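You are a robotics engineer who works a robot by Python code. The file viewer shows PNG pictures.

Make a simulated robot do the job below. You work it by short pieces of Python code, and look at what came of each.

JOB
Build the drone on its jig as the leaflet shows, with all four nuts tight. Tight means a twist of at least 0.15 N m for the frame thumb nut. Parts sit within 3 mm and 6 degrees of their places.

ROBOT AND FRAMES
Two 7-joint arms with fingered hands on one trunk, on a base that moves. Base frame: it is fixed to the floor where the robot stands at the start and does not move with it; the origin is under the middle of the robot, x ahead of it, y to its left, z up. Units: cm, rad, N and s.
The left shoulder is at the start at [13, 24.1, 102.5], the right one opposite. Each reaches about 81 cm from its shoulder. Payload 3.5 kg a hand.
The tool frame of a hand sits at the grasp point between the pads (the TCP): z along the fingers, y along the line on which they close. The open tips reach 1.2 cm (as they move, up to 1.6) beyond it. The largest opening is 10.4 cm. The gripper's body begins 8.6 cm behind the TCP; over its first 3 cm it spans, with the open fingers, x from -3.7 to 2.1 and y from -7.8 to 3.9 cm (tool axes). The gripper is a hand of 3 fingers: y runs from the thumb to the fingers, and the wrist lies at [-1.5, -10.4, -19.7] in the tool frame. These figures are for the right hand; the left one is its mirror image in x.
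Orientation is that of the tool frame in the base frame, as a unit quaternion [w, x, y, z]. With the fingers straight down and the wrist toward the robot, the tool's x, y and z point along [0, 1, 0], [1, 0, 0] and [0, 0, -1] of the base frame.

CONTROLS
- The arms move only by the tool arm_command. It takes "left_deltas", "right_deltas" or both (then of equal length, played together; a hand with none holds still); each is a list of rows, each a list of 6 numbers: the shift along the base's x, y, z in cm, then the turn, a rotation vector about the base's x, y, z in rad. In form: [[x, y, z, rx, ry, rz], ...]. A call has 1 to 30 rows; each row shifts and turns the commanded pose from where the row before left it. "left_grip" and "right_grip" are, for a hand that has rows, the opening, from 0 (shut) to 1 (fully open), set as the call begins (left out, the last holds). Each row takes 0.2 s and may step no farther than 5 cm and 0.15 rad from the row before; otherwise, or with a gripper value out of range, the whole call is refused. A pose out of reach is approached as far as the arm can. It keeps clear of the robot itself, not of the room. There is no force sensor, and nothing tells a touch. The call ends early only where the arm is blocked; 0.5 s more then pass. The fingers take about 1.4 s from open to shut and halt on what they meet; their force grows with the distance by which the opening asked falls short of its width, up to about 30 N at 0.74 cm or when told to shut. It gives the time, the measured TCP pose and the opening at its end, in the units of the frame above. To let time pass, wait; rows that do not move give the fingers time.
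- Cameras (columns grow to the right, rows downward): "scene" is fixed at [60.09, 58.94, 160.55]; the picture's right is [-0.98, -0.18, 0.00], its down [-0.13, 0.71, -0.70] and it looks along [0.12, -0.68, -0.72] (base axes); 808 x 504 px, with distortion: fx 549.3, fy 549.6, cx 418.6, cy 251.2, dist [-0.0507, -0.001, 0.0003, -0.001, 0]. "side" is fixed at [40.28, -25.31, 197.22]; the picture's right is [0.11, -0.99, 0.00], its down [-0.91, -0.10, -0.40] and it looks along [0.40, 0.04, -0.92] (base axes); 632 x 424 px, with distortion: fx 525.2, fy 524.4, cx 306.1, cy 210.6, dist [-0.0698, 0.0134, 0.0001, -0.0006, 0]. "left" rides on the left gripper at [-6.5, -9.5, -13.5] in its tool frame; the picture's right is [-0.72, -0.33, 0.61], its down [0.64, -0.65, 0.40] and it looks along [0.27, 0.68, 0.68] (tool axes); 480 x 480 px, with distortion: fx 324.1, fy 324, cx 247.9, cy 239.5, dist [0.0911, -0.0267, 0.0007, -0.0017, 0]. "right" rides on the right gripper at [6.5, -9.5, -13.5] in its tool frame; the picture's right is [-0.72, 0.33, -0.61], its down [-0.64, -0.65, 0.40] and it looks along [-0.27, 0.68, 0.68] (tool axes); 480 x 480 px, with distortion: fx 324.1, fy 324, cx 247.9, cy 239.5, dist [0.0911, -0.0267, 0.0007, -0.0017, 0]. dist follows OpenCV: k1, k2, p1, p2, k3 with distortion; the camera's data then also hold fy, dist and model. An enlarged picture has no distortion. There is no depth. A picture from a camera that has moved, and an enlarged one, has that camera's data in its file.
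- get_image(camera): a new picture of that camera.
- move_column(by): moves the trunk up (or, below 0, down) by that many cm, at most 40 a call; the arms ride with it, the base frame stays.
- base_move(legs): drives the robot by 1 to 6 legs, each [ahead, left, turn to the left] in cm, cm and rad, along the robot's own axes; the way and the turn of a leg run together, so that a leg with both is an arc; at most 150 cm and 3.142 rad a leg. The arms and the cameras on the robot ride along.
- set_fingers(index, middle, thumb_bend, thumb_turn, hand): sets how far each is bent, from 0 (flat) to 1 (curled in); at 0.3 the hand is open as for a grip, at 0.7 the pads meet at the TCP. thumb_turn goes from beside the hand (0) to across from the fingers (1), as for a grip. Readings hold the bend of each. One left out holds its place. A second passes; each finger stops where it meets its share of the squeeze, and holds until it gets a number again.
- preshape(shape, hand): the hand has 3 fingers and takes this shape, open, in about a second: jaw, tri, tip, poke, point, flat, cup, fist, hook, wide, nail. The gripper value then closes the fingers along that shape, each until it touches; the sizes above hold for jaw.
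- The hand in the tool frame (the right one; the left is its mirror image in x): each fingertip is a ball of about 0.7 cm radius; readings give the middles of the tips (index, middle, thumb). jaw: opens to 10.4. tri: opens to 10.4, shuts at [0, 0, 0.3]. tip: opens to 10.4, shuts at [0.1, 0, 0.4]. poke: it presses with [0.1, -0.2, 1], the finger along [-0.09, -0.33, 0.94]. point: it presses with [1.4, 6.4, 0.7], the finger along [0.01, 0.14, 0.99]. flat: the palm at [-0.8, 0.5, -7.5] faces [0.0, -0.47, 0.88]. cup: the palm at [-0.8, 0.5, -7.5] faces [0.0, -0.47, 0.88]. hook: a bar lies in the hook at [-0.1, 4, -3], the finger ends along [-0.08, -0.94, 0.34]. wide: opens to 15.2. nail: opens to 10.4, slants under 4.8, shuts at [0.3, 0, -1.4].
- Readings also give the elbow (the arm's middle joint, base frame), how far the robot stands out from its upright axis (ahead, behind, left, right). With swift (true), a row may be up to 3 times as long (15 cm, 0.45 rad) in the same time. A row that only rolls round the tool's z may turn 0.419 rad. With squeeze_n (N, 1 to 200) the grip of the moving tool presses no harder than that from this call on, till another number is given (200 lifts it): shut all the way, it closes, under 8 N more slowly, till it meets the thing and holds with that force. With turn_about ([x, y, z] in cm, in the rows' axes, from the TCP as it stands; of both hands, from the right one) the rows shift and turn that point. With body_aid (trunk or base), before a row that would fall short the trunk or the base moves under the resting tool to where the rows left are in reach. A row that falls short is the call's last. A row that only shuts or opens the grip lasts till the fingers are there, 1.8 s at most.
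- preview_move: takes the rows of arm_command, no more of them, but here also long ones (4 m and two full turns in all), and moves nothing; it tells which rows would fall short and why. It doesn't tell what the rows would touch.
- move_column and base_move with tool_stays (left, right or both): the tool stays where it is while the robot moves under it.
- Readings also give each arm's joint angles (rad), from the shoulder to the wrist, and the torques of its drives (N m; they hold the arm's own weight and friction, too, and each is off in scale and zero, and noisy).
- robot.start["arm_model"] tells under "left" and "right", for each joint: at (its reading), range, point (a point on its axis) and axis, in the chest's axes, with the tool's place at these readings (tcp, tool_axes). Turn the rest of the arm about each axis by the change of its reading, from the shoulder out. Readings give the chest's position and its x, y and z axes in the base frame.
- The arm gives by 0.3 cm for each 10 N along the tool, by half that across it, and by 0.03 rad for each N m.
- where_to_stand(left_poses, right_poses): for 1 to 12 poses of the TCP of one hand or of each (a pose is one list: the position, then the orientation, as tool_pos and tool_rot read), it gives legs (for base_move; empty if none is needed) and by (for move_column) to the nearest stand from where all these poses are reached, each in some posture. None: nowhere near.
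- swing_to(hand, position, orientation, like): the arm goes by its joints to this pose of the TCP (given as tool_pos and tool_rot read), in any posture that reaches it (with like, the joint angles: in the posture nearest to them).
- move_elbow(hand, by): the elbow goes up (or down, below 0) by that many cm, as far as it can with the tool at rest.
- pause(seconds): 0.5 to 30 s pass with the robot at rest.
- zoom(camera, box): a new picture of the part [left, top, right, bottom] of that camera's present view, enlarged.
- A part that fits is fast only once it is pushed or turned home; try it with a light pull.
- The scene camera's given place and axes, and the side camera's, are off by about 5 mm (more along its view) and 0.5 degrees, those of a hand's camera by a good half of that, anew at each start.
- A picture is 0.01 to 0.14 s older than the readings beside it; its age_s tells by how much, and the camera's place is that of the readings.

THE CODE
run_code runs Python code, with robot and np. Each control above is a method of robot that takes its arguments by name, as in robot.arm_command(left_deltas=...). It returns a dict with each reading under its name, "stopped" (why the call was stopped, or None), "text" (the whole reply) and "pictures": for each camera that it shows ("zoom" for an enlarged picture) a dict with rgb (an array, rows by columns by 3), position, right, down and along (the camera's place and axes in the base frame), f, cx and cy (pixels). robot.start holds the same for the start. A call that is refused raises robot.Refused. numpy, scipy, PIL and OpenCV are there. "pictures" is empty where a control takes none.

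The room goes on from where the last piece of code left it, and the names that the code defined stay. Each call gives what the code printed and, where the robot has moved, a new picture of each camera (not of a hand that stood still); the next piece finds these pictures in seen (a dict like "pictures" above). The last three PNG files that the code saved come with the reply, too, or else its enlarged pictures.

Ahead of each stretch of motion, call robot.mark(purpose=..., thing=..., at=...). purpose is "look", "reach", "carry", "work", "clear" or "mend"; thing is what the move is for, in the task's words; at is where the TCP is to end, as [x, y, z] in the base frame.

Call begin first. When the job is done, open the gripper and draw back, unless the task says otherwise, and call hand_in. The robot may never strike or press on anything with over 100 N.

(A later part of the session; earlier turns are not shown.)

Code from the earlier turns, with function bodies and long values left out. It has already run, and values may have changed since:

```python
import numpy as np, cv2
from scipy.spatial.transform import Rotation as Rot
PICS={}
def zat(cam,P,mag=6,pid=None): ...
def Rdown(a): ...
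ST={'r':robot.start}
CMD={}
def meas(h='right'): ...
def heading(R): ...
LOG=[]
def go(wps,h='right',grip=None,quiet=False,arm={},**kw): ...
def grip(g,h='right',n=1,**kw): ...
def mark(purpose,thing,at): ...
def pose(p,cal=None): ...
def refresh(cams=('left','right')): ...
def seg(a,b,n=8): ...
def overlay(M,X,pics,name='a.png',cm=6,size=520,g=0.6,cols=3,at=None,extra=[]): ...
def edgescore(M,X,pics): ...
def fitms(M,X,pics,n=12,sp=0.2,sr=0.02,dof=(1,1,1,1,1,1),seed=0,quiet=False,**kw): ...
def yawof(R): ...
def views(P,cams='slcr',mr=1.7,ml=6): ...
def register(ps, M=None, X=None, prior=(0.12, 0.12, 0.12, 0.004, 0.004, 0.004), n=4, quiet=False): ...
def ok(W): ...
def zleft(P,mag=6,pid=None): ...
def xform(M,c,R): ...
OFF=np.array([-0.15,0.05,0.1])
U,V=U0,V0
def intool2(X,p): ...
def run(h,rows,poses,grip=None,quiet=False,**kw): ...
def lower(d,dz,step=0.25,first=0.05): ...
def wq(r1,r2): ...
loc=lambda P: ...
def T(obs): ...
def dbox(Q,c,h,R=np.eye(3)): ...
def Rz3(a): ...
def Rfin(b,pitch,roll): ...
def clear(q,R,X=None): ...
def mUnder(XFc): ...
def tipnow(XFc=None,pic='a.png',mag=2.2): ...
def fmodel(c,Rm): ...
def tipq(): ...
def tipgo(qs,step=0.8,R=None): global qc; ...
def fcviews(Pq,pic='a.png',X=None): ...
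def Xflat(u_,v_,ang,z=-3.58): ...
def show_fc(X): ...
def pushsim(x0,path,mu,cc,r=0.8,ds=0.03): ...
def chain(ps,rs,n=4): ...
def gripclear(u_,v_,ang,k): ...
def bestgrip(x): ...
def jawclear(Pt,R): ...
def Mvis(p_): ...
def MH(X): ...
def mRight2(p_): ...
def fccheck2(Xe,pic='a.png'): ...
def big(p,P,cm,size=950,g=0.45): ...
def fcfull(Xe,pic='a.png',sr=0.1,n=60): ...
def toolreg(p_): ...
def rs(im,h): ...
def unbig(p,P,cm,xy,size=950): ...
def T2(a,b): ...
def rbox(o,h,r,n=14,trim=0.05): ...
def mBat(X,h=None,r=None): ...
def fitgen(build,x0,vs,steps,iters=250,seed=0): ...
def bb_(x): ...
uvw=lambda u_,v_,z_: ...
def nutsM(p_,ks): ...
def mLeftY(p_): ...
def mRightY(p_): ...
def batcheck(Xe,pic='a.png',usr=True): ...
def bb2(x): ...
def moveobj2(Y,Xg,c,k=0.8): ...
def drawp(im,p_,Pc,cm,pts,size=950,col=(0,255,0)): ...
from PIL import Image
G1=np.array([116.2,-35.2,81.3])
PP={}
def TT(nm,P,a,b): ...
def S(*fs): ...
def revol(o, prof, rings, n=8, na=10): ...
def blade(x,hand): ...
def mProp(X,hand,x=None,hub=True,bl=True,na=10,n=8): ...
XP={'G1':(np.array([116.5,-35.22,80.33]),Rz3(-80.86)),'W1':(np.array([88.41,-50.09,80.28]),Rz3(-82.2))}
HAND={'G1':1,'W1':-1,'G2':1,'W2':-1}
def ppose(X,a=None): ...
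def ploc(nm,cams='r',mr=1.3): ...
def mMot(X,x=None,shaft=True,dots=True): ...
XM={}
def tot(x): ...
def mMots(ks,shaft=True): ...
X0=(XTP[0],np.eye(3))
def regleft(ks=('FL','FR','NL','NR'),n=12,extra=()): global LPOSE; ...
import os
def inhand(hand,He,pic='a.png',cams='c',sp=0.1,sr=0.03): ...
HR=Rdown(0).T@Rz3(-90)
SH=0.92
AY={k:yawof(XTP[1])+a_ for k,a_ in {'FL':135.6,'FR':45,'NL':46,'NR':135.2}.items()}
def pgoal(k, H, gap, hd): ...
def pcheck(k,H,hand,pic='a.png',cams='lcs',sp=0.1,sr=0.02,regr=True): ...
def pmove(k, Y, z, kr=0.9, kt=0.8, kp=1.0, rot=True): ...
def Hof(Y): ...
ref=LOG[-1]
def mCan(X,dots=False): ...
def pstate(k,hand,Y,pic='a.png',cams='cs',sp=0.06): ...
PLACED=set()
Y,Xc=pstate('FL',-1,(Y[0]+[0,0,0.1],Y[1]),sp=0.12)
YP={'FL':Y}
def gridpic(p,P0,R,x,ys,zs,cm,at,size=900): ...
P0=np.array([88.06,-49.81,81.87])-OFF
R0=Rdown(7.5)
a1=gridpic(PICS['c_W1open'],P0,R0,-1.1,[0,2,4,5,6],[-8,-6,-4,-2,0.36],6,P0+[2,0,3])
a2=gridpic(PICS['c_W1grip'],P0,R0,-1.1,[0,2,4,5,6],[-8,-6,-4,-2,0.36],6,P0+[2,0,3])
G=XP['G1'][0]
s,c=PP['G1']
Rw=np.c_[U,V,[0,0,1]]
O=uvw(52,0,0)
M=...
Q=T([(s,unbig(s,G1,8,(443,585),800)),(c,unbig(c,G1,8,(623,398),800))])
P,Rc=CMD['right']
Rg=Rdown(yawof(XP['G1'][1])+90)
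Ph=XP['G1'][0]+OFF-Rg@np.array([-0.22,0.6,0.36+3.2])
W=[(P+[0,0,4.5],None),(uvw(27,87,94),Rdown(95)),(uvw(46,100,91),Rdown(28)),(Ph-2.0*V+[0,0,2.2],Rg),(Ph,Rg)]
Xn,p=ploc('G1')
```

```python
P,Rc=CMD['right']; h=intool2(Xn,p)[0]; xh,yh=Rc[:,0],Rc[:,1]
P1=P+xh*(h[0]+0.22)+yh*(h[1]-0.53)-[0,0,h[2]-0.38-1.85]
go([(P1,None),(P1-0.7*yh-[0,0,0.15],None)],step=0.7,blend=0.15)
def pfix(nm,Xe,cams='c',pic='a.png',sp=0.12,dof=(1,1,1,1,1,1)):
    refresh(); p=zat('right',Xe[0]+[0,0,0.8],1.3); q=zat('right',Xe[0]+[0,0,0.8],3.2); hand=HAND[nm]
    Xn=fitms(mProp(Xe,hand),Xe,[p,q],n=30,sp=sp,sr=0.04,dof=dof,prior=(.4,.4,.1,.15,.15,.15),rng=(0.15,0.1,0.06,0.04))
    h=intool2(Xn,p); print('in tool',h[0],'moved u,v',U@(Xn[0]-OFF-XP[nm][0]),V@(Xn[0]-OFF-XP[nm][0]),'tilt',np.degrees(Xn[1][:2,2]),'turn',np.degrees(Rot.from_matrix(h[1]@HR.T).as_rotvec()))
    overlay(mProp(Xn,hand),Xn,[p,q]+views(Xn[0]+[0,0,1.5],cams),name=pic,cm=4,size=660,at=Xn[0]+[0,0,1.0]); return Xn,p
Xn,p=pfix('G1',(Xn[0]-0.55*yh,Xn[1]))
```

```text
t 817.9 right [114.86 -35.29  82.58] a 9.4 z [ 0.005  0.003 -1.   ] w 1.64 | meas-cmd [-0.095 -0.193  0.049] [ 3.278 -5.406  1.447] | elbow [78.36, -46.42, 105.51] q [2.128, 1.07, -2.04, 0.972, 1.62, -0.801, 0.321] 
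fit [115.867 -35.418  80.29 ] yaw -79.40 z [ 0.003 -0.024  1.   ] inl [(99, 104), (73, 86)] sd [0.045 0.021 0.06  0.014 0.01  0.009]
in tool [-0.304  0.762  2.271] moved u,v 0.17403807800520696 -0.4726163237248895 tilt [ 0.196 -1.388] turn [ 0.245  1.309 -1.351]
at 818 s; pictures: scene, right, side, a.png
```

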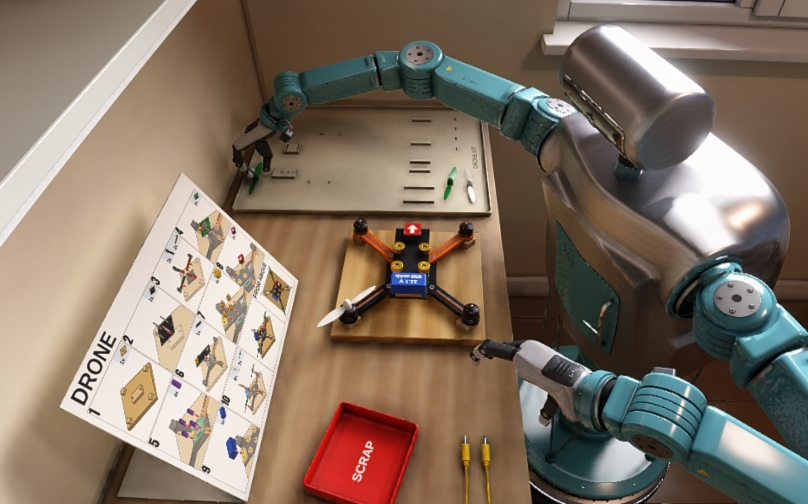

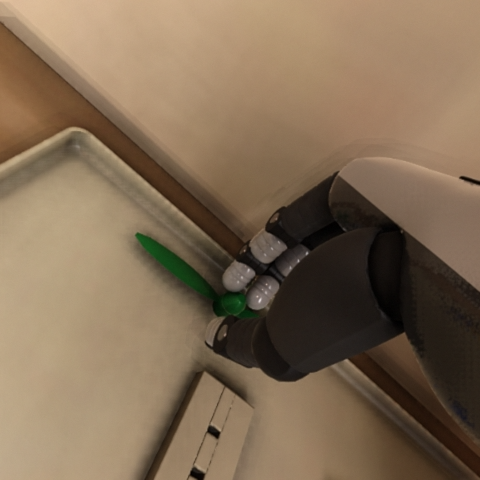

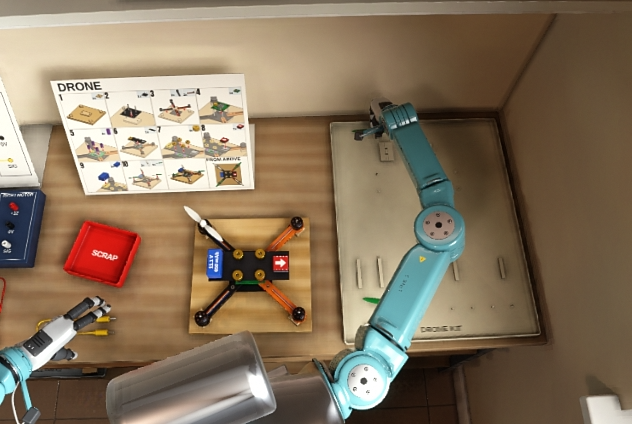

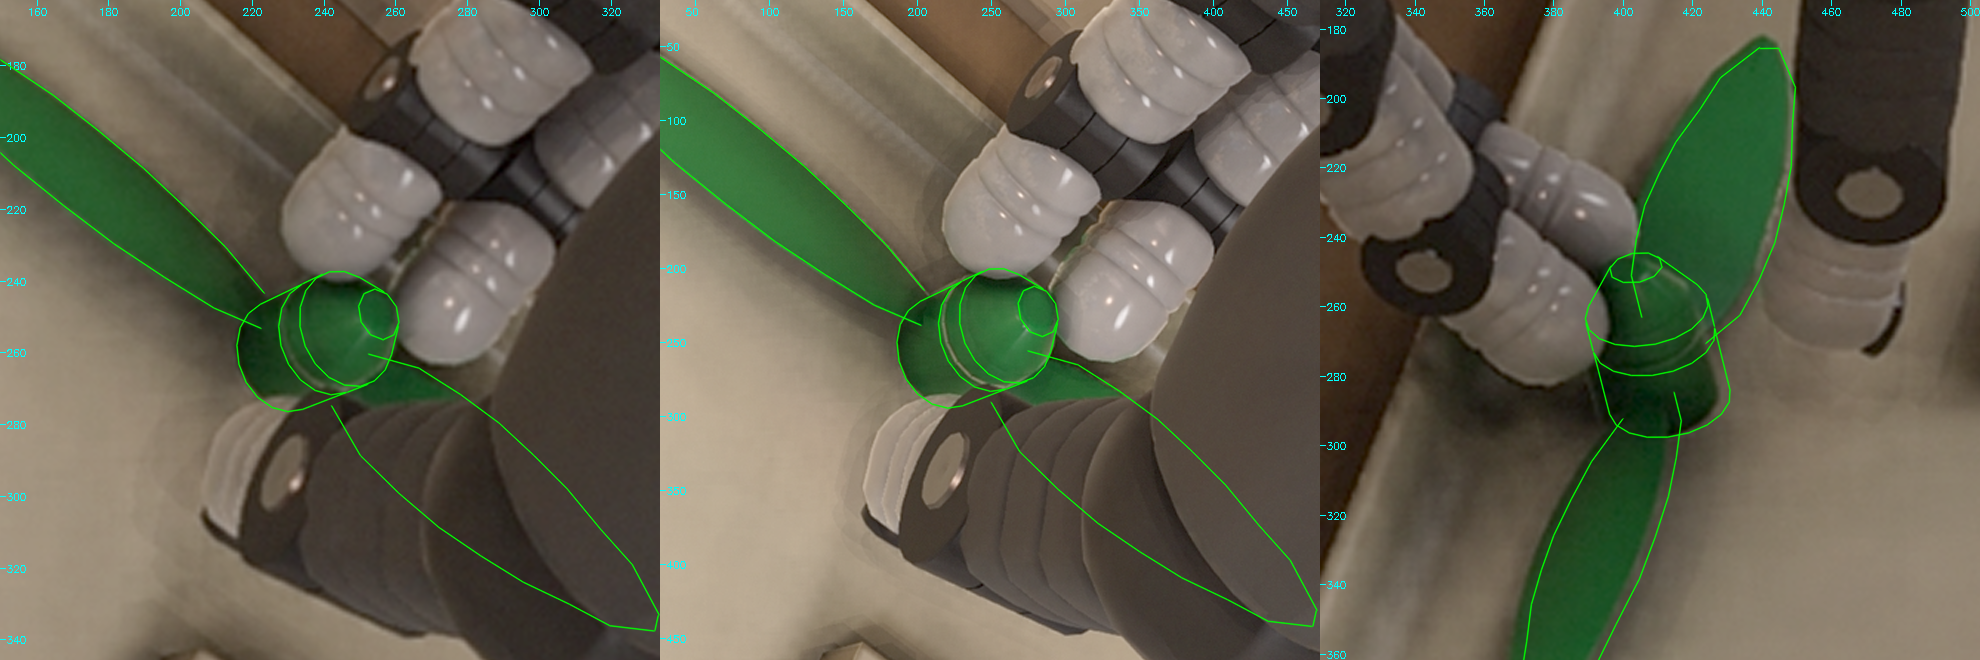

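```python
P,Rc=CMD['right']
P1=P-1.05*yh; P2=P1+0.5*yh-[0,0,0.25]; P3=P1+0.66*yh-0.05*xh-[0,0,0.88]
rows=[];poses=[(P,Rc)]
for Q in (P-0.5*yh,P1,P1,P2,(P2+P3)/2,P3):
    rows.append(list(Q-poses[-1][0])+[0,0,0]); poses.append((Q,Rc))
run('right',rows,poses)
Xn,p=pfix('G1',(Xn[0]-1.0*yh,Xn[1]))
```

```text
t 819.5 right [114.44 -35.06  81.71] a 9.5 z [ 0.005  0.003 -1.   ] w 1.7 | meas-cmd [-0.138  0.149  0.059] [ 3.28  -5.41   2.972] | elbow [78.02, -47.06, 105.07] q [2.114, 1.086, -2.04, 1.005, 1.593, -0.785, 0.351] 
fit [114.665 -35.277  80.272] yaw -80.82 z [0.007 0.001 1.   ] inl [(95, 105), (65, 86)] sd [0.035 0.019 0.045 0.005 0.009 0.004]
in tool [-0.175 -0.023  1.309] moved u,v -0.14241170668952924 -1.6405853444969796 tilt [0.377 0.073] turn [0.714 0.035 0.205]
at 820 s; pictures: scene, right, side, a.png
```

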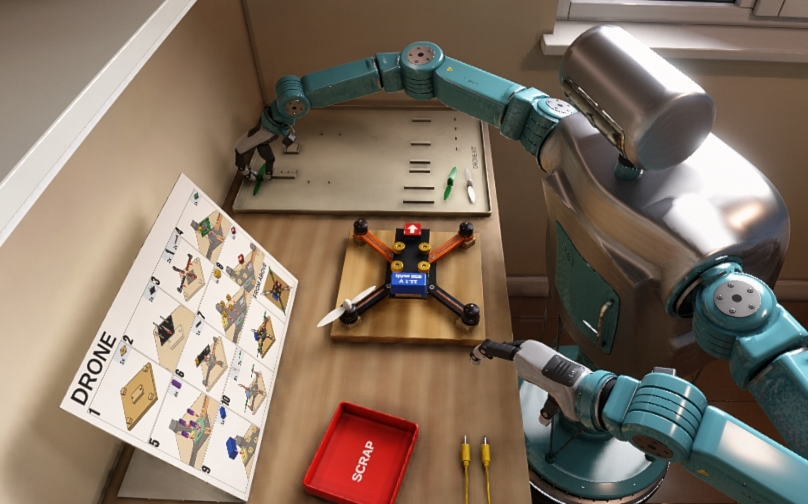

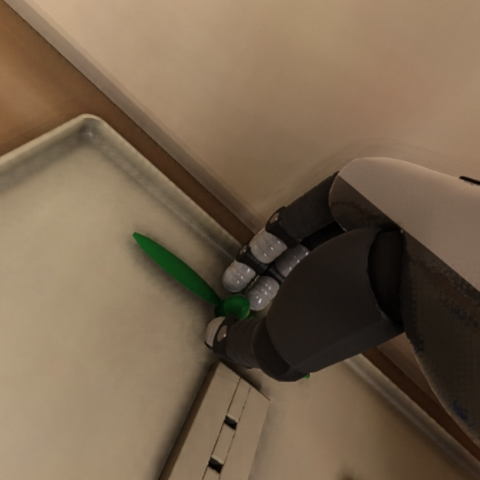

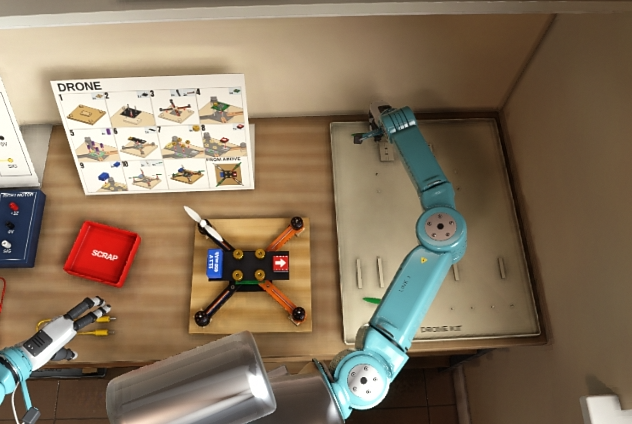

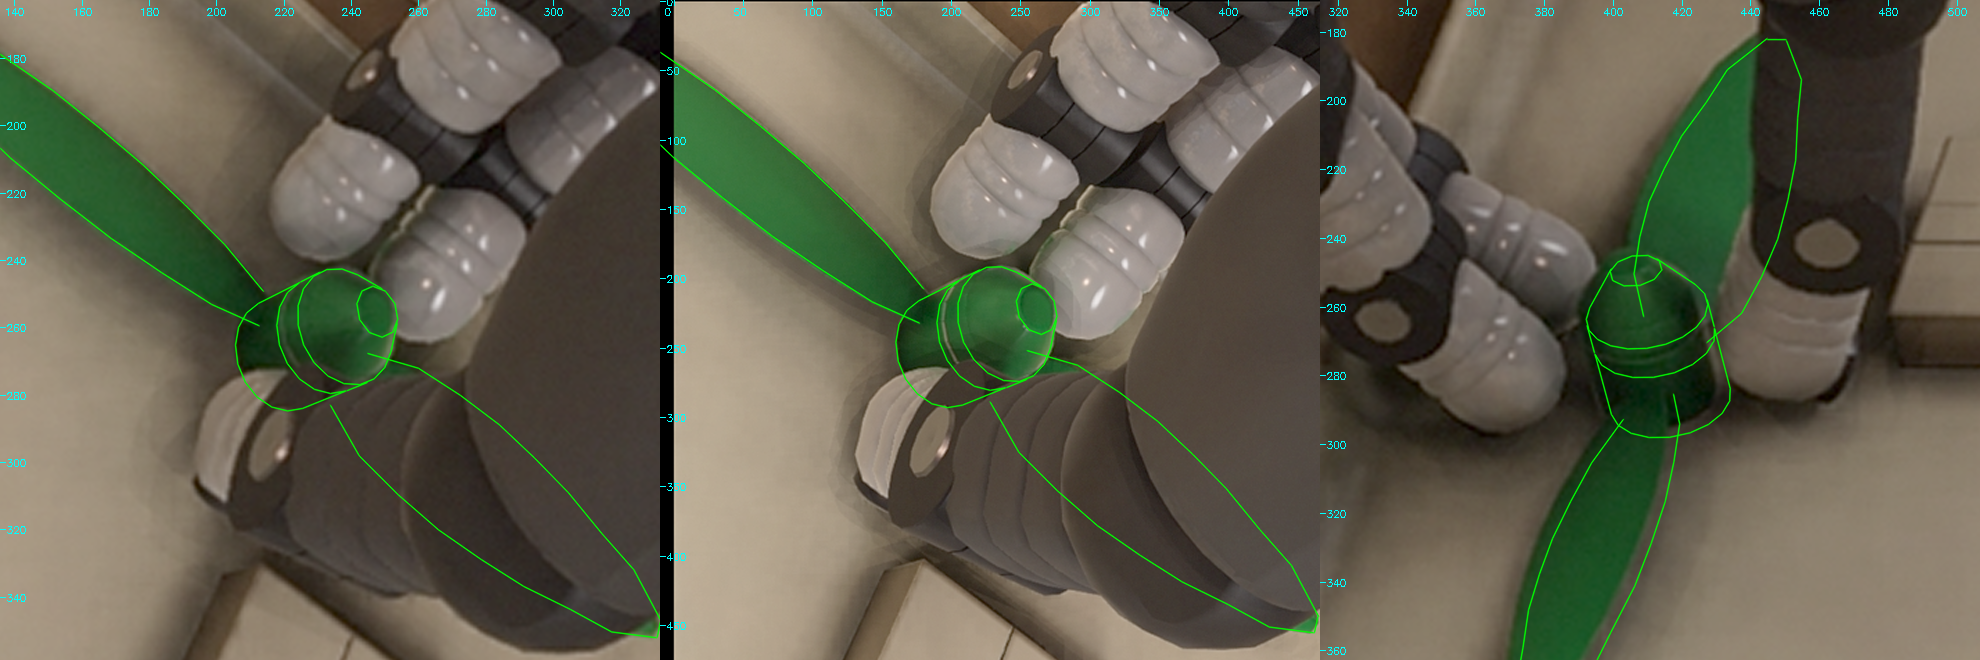

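```python
def MMall(skip=()):
    def f(p_):
        M=[]
        for j in XM:
            if j not in skip: M+=xform((mCan(XM[j],True) if j in PLACED else mMot(XM[j]))(p_),XM[j][0]-X0[0],XM[j][1])
        return M
    return f
def remot(ks=None,left=True):
    global LPOSE
    refresh()
    for k in (ks or XM):
        vs=views(XM[k][0],'sc'); old=XM[k]; m=mCan(old,True) if k in PLACED else mMot(old)
        XM[k]=fitms(m,old,vs,dof=(1,1,1,0,0,0),n=12,sp=0.08,rng=(0.12,0.08,0.05,0.04),quiet=True); q=loc(XM[k][0])
        print(k,XM[k][0],'moved',(XM[k][0]-old[0]).round(2),'angle %.2f'%np.degrees(np.arctan2(q[1]+0.06,q[0]-0.07)),'score %.3f'%edgescore(m,XM[k],vs),end=' ')
        if k in PLACED:
            hand=1 if k in('FR','NL') else -1; Yk=fitms(mProp(YP[k],hand),YP[k],vs,n=12,sp=0.05,sr=0.015,prior=(.3,.3,.3,.05,.05,.1),rng=(0.15,0.1,0.06,0.04),quiet=True); YP[k]=Yk
            print('prop',Yk[0]-XM[k][0],'tilt',np.degrees(Yk[1][:2,2]),'yaw err %.1f'%((yawof(Yk[1])-AY[k]+90)%180-90),end='')
        print()
    if left:
        ps=[zleft(XM[k][0]+[0,0,0.3],6) for k in XM]; register(ps,MMall(),X0,prior=(.2,.2,.2,.004,.004,.004),n=12); LPOSE=pose(ps[0])
remot()
r=grip(0.05,squeeze_n=6)
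H,Xn=inhand(1,(np.array([-0.25,0,1.31]),HR))
```

```text
FL [82.667  2.811 86.338] moved [ 0.16 -0.08  0.01] angle 135.30 score 0.120 prop [-0.015 -0.013  0.048] tilt [-0.809  0.421] yaw err 0.4
FR [ 85.734 -18.305  86.36 ] moved [-0.04 -0.1   0.02] angle 44.70 score 0.181 
NL [61.583 -0.622 86.322] moved [ 0.1   0.1  -0.01] angle -133.81 score 0.178 
NR [ 64.827 -21.295  86.343] moved [-0.07  0.07 -0.  ] angle -44.99 score 0.180 
reg left [-0.027  0.015  0.006] [-0.166 -0.714  0.088] score 0.039
t 820.6 right [114.56 -35.16  81.63] a 9.5 z [ 0.003  0.    -1.   ] w 0.89 | meas-cmd [-0.018  0.049 -0.021] [ 0.23  -2.82   2.972] | elbow [78.13, -46.77, 104.88] q [2.112, 1.084, -2.04, 1.005, 1.595, -0.785, 0.351] 
  tips [[0.62, 0.99, 0.37], [-1.1, 1.13, 0.25], [0.09, -1.18, 0.3]] [0.68, 0.67, 0.67, 1.0]
fit [114.743 -35.307  80.239] yaw -79.79 z [ 0.04  -0.009  0.999] inl [(84, 88), (61, 73)] sd [0.038 0.02  0.048 0.005 0.008 0.004]
in tool [-0.241  0.048  1.279] turn [ 2.399  0.932 -0.829]
at 821 s; pictures: scene, right, side, a.png
```

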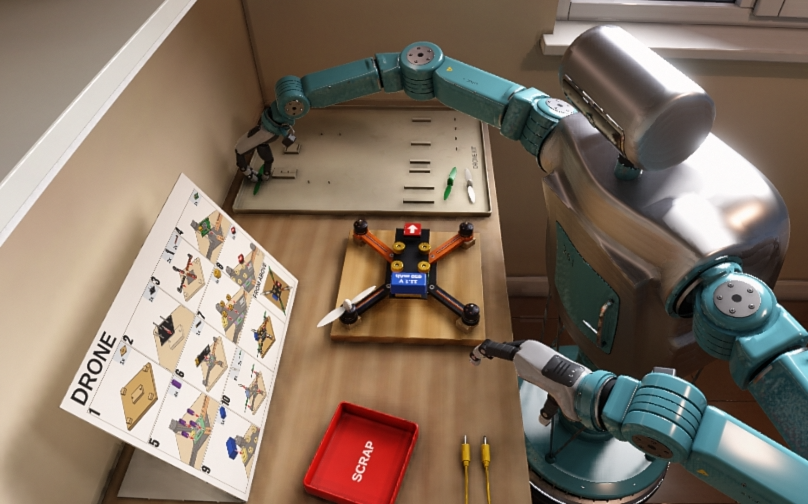

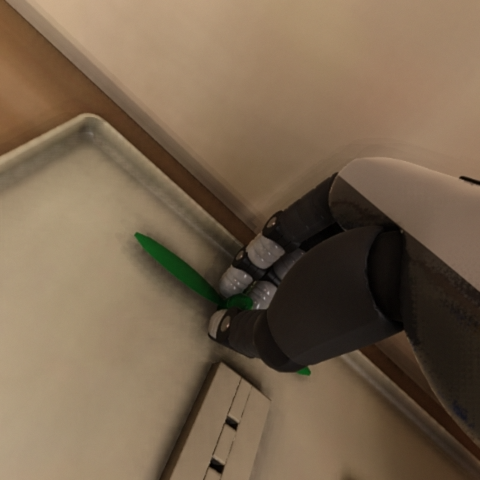

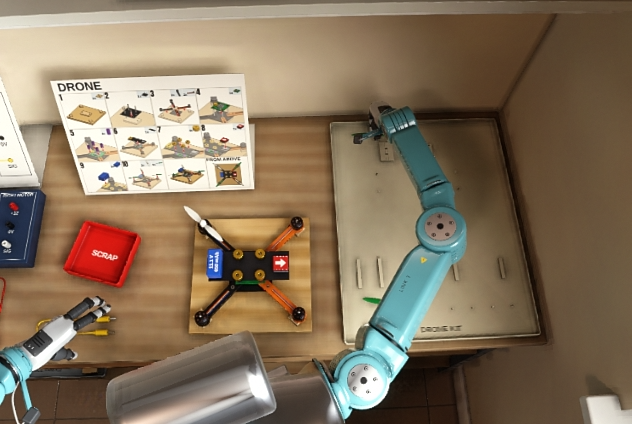

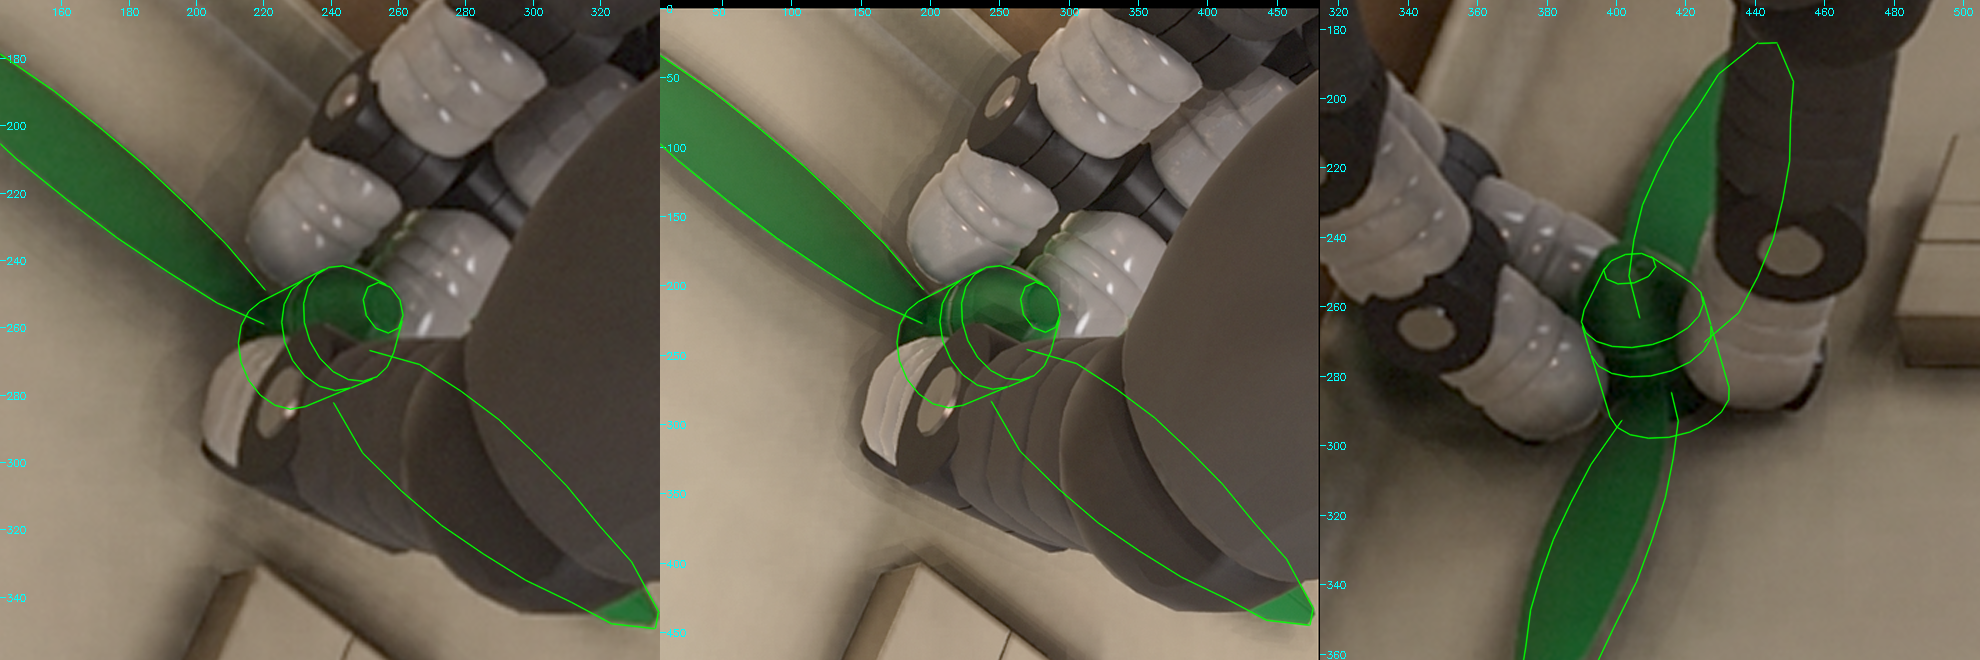

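```python
for k in AY: AY[k]-=0.4
P,Rc=CMD['right']; mark('carry','green propeller',XM['FR'][0]+[0,0,1.5])
Pt,Rt=pgoal('FR',H,0.4,53); print(Pt,heading(Rt),Rt[:,2])
W=[(P+[0,0,3]-0.5*V,None),(uvw(44,98,91),Rdown(25)),(Pt+1.2*U+1.5*V+[0,0,2.2],Rt),(Pt,Rt)]
if ok(W): go(W,blend=2.5)
ref=LOG[-1]
def pcheck(k,H,hand,pic='a.png',cams='lcs',sp=0.1,sr=0.02):
    refresh(); c,R=meas(); Xe=(c+R@H[0]-OFF,R@H[1]) if np.linalg.norm(H[0])<20 else H
    C=XM[k][0]+[0,0,1.2]; v=dict(zip(cams,views(C,cams,ml=6 if k in('FL','FR') else 4)))
    lb=zleft(C,2.4 if k in('FL','FR') else 1.5); others=[zleft(XM[j][0]+[0,0,0.3],6) for j in XM if j!=k]
    register([v['l'],lb]+others,MMall(),X0,prior=(.06,.06,.06,.002,.002,.002),n=6); v['L']=lb
    Y=fitms(mProp(Xe,hand),Xe,list(v.values()),n=30,sp=sp,sr=sr,prior=(.3,.3,.3,.05,.05,.1),rng=(0.15,0.1,0.06,0.04))
    B=Y[0]-XM[k][0]; print('hub bottom - can top',B,'tilt',np.degrees(Y[1][:2,2]),'yaw err',(yawof(Y[1])-AY[k]+90)%180-90)
    v['r']=zat('right',C,2.0)
    if pic: overlay(mProp(Y,hand),Y,[v[c_] for c_ in v if c_!='L'],name=pic,cm=3.5,size=700,cols=2,at=C,extra=[(mMot(XM[k]),XM[k])])
    return Y,v,B
Y,v,B=pcheck('FR',H,1); H=Hof(Y); print(H[0])
```

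```text
[ 85.316 -18.175  89.052] 52.13504211053638 [ 0.038  0.023 -0.999]
12 rows: every row is in reach
elbow min z 103 max u 65 end [ 73. -55. 103.] min margins [0.78 1.14 0.59 0.23 1.3  0.83 2.44] q end [ 1.91  1.41 -1.38  2.28  1.35 -1.14  0.57]
t 823.5 right [ 85.31 -18.23  88.91] a 52.3 z [ 0.034  0.024 -0.999] w 0.84 | meas-cmd [-0.006 -0.055 -0.142] [0.975 4.599 3.223] | elbow [72.12, -54.8, 105.68] q [2.367, 1.401, -1.895, 2.279, 1.368, -1.047, 0.581] 
reg left [ 0.009 -0.01  -0.022] [-0.304  0.786 -0.182] score 0.051
fit [ 85.687 -18.373  87.731] yaw -38.04 z [0.048 0.025 0.999] inl [(90, 104), (68, 94), (82, 93), (108, 126)] sd [0.01  0.009 0.008 0.007 0.006 0.002]
hub bottom - can top [-0.047 -0.068  1.371] tilt [2.762 1.433] yaw err -0.9890087078168222
[-0.224  0.022  1.083]
at 823 s; pictures: scene, right, side, a.png
```

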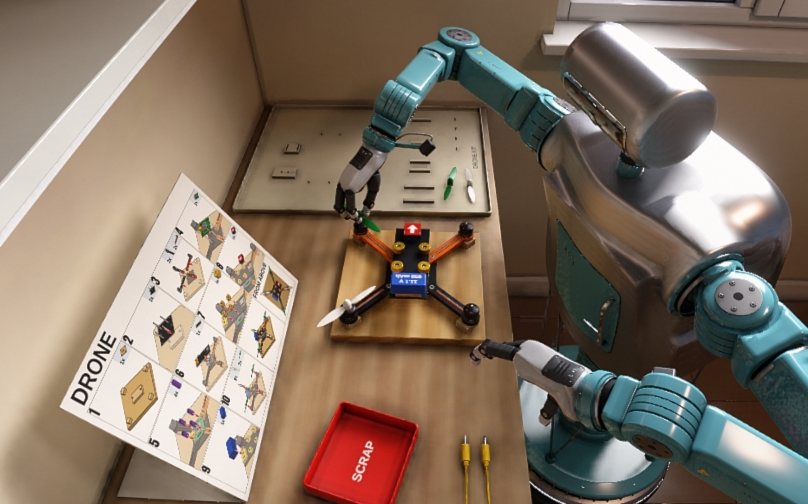

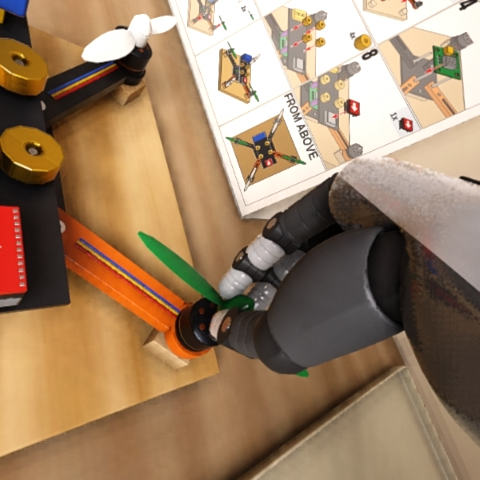

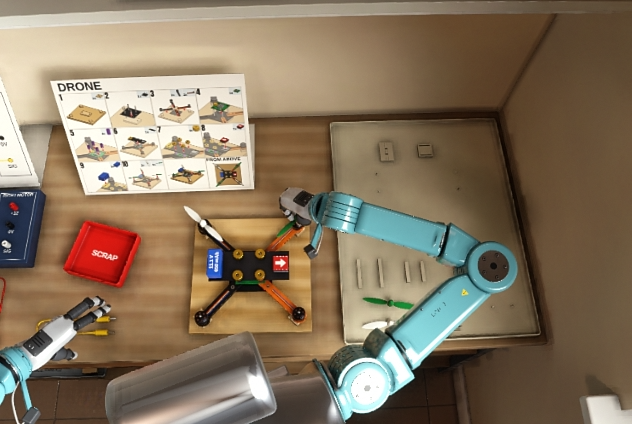

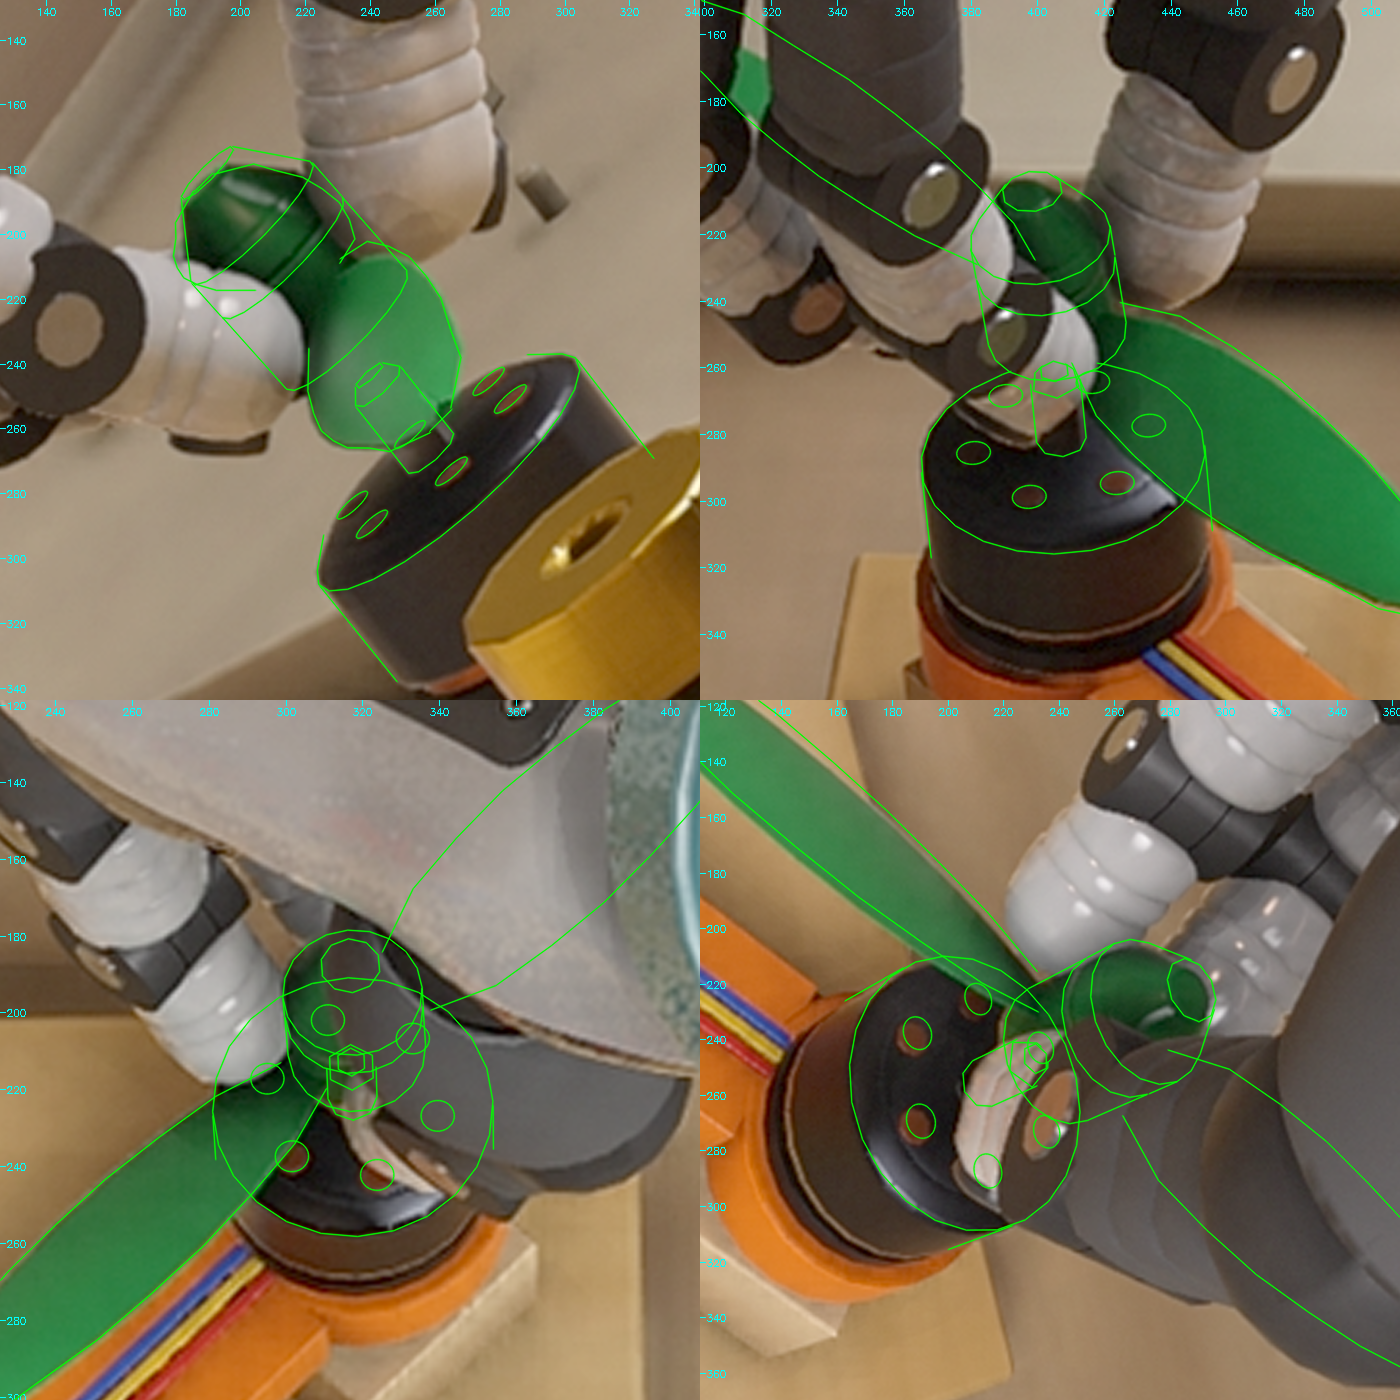

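```python
go([pmove('FR',Y,SH+0.1)],step=0.5,rstep=0.04); ref=LOG[-1]
Y,v,B=pcheck('FR',H,1,sp=0.06); H=Hof(Y); print(H[0])
```

```text
t 824.6 right [ 85.27 -18.23  88.7 ] a 53.1 z [ 0.077  0.046 -0.996] w 0.84 | meas-cmd [-0.051 -0.098  0.008] [ 1.894 -0.198 -0.374] | elbow [71.87, -55.31, 105.29] q [2.354, 1.426, -1.897, 2.316, 1.307, -1.019, 0.592] 
reg left [ 0.02  -0.002 -0.031] [-0.423  0.859 -0.104] score 0.050
fit [ 85.751 -18.255  87.46 ] yaw -36.33 z [0.018 0.003 1.   ] inl [(92, 112), (82, 90), (77, 91), (106, 133)] sd [0.01  0.009 0.008 0.007 0.005 0.002]
hub bottom - can top [0.017 0.05  1.099] tilt [1.034 0.179] yaw err 0.7224275244372222
[-0.211  0.123  1.162]
at 825 s; pictures: scene, side, a.png
```

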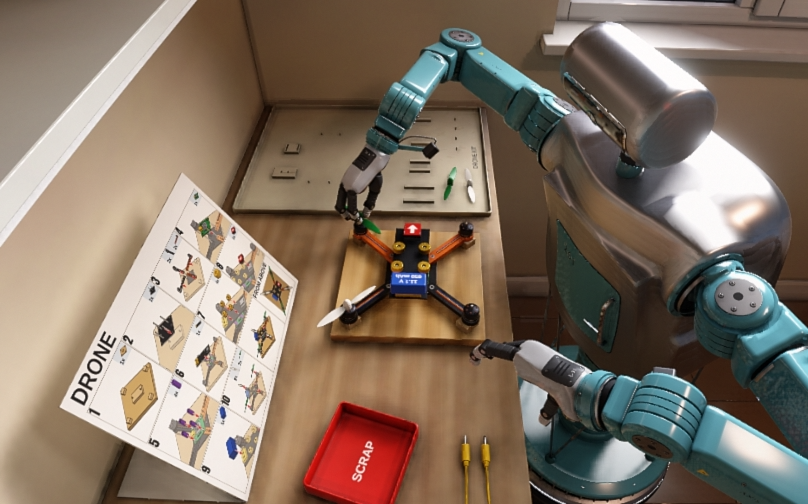

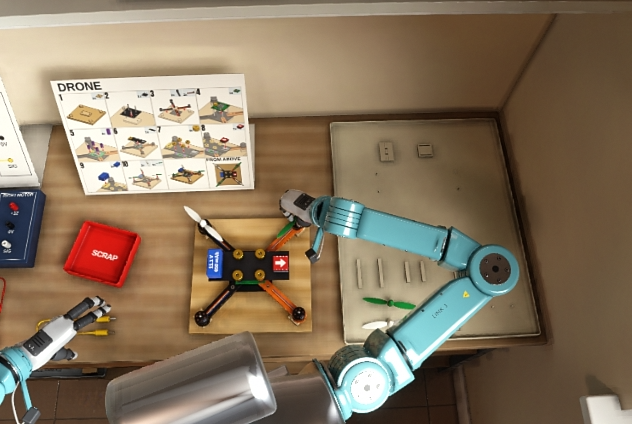

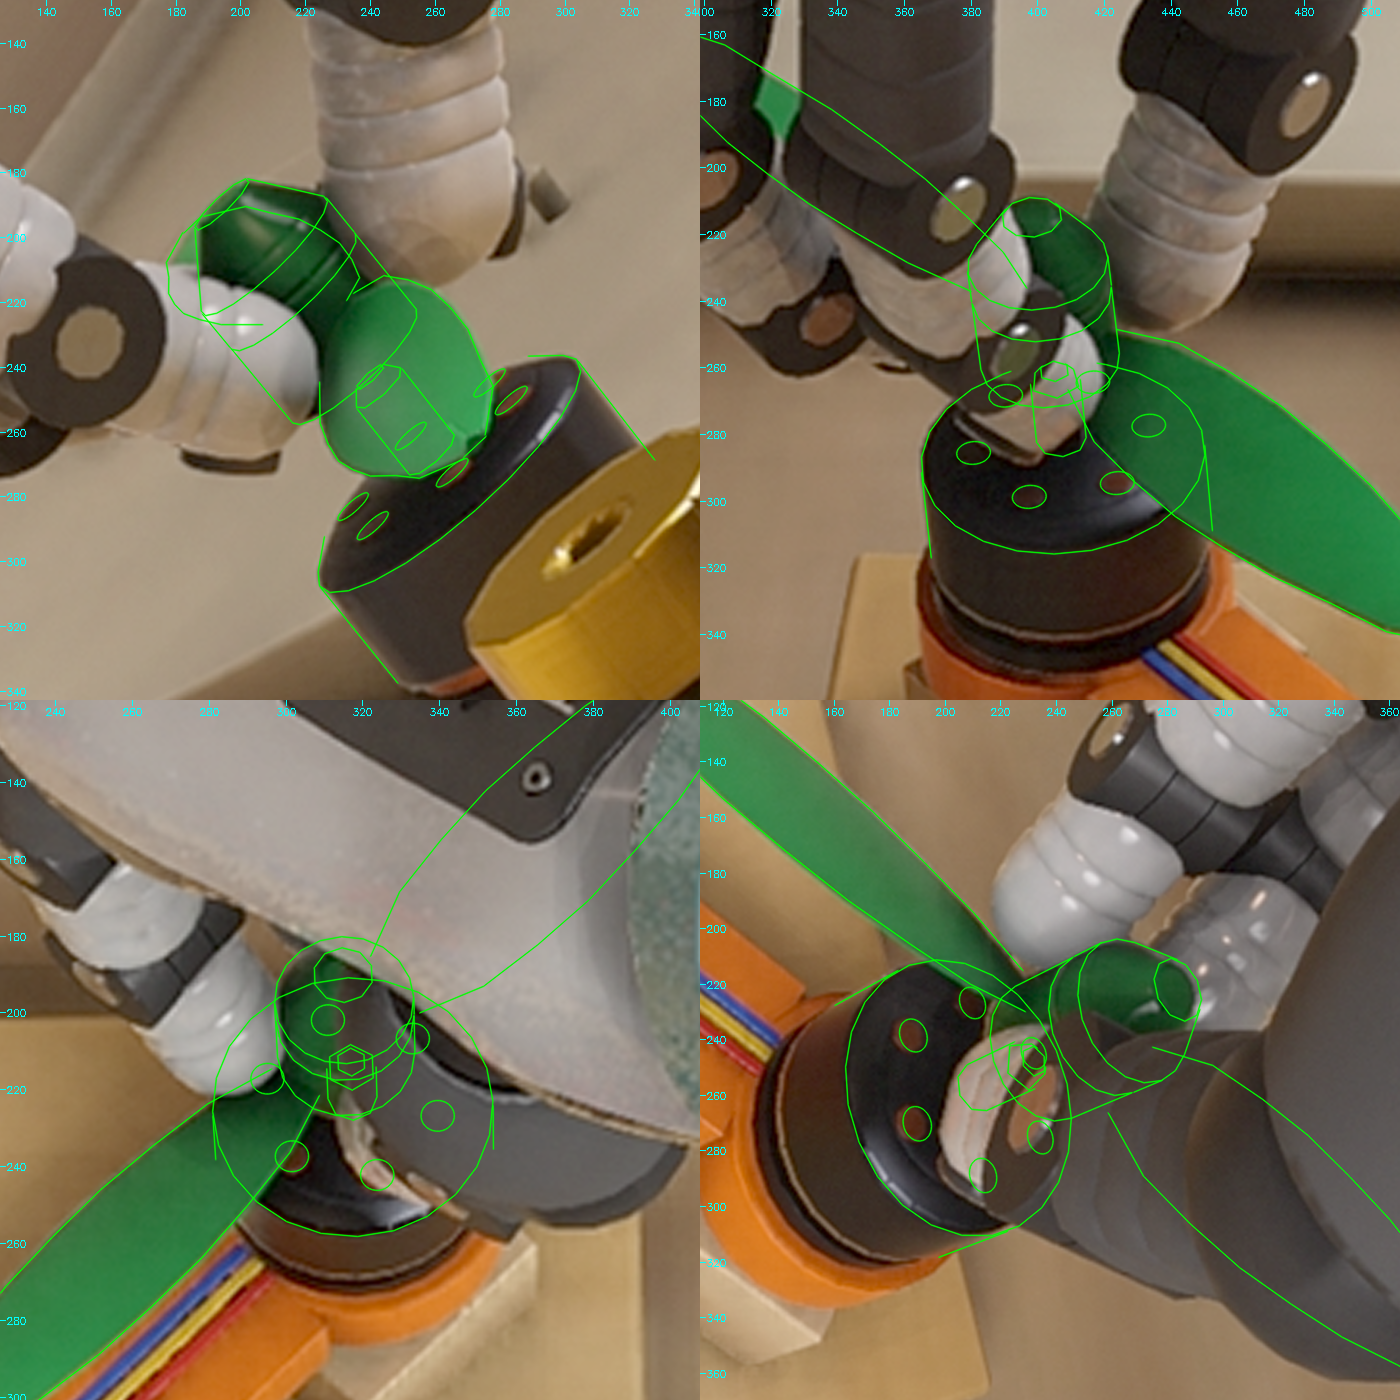

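```python
mark('work','green propeller',CMD['right'][0]-[0,0,1.2])
lower((-0.01,-0.04),1.22,step=0.27,first=0.15)
print(wq(LOG[-1],ref))
Y,Xc=pstate('FR',1,(XM['FR'][0]+[0,0,0.1],Y[1]),sp=0.1); print(Hof(Y)[0])
```

```text
t 826.3 right [ 85.29 -18.05  87.62] a 53.1 z [ 0.078  0.044 -0.996] w 0.75 | meas-cmd [-0.021  0.122  0.148] [-0.635 -1.459 -0.499] | elbow [71.88, -55.31, 105.16] q [2.323, 1.428, -1.909, 2.323, 1.264, -0.993, 0.609] 
t 826.3 force on hand (tool) [-0.1  1.8 -0.3] Tz -0.10 +- 0.09 res [ 0.6  0.9 -0.8  0.4 -0.2  0.3  0. ] dtau [-0.1   0.6  -0.73  0.5   0.17 -0.19 -0.09] tips [[0.6, 0.8, 0.29], [-1.08, 0.96, 0.26], [0.03, -0.97, 0.23]]
reg left [-0.02  -0.     0.002] [ 0.2    0.648 -0.108] score 0.039
motor moved [-0.009  0.083  0.014]
fit [ 85.836 -18.178  86.368] yaw -36.49 z [ 0.011 -0.046  0.999] inl [(74, 95), (52, 65), (41, 70), (101, 120)] sd [0.012 0.011 0.009 0.008 0.006 0.003]
hub - can [ 0.11   0.044 -0.007] tilt [ 0.632 -2.626] yaw err 0.5604287140647841
[-0.321  0.081  1.175]
at 826 s; pictures: scene, right, side, a.png
```

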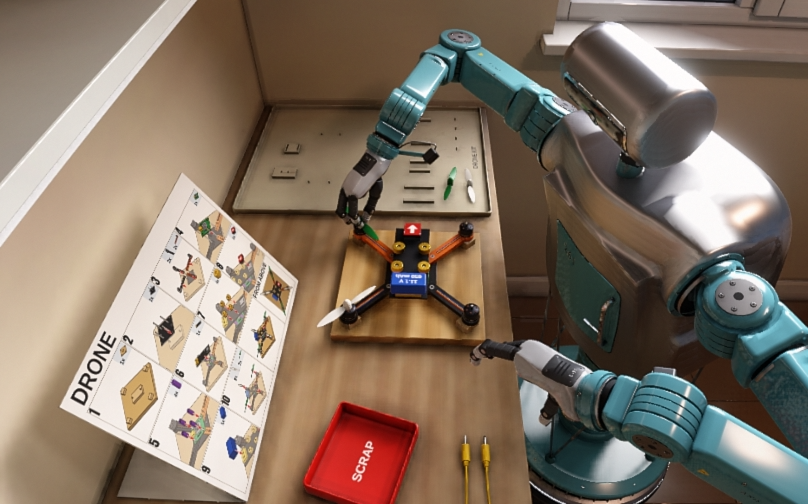

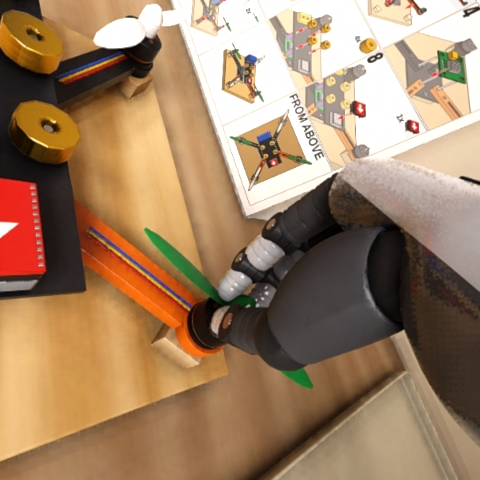

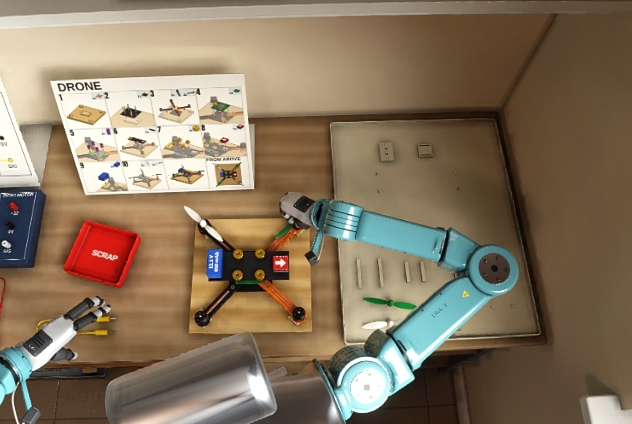

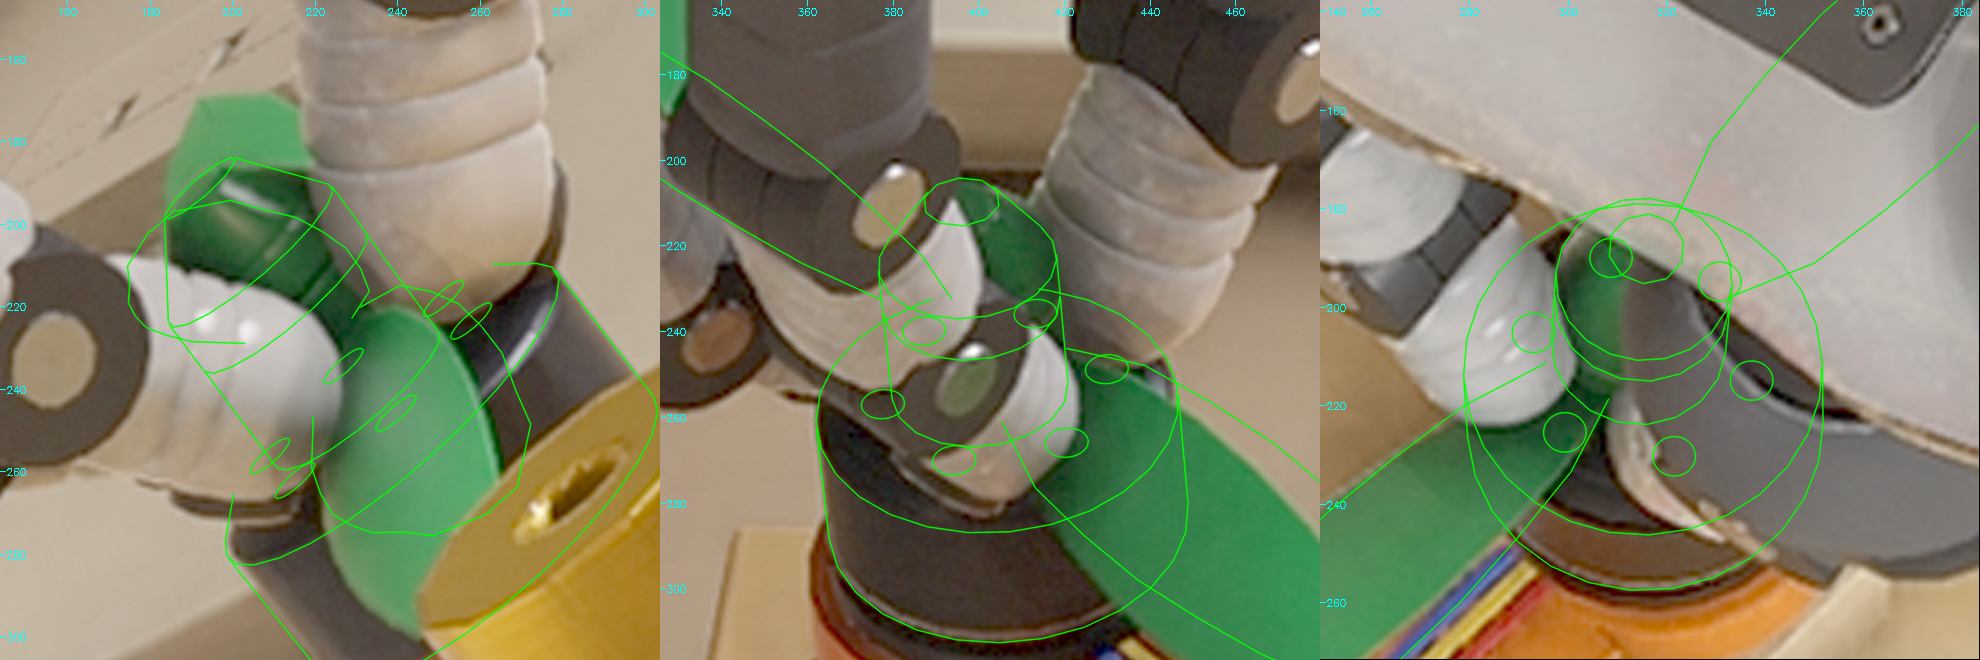

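```python
def pwide(k,hand,Y0,pic='a.png',cams='cs',tilts=(-12,-6,0,6,12),useR=True):
    refresh(); C=XM[k][0]; a_=zleft(C+[0,0,0.8],6 if k in('FL','FR') else 4); lb=zleft(C,2.4 if k in('FL','FR') else 1.5); o_=[zleft(XM[j][0]+[0,0,0.3],6) for j in XM if j!=k]
    register([a_,lb]+o_,MMall((k,)),X0,prior=(.06,.06,.06,.002,.002,.002),n=8); vs=[a_,lb]+views(C,cams); best=None
    for t in tilts:
        for dz in (0.1,0.4):
            Xe=(C+[0,0,dz],Y0[1]@Rot.from_euler('y',t,degrees=True).as_matrix())
            Y=fitms(mProp(Xe,hand),Xe,vs,n=6,sp=0.08,sr=0.03,prior=(.3,.3,.3,.1,.1,.1),rng=(0.2,0.12,0.06,0.04),quiet=True); sc=edgescore(mProp(Y,hand),Y,vs)
            if best is None or sc>best[0]: best=(sc,Y)
    Y=fitms(mProp(best[1],hand),best[1],vs,n=12,sp=0.04,sr=0.015,prior=(.3,.3,.3,.1,.1,.1),rng=(0.12,0.06,0.04))
    t=Rz3(AY[k]).T@Y[1][:,2]
    print('score %.3f'%best[0],'hub - can',Y[0]-C,'tilt along/across arm',np.degrees(t[:2]),'yaw err',(yawof(Y[1])-AY[k]+90)%180-90,'in hand',Hof(Y)[0])
    if pic: overlay(mProp(Y,hand),Y,[a_]+vs[2:]+([zat('right',C+[0,0,1],1.5)] if useR else []),name=pic,cm=4,size=750,cols=2,at=C+[0,0,0.7],extra=[(mCan(XM[k],True),XM[k])],g=0.5)
    return Y
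Y=pwide('FR',1,(None,Rz3(AY['FR'])))
```

```text
reg left [-0.015 -0.009 -0.004] [-0.09   0.633 -0.236] score 0.054
fit [ 85.896 -18.212  86.298] yaw -39.74 z [-0.057 -0.005  0.998] inl [(73, 95), (99, 125), (57, 84), (55, 75)] sd [0.012 0.011 0.009 0.007 0.006 0.002]
score 0.094 hub - can [ 0.161  0.093 -0.062] tilt along/across arm [-2.466 -2.19 ] yaw err -2.687296299648281 in hand [-0.387  0.084  1.248]
at 826 s; pictures: a.png
```

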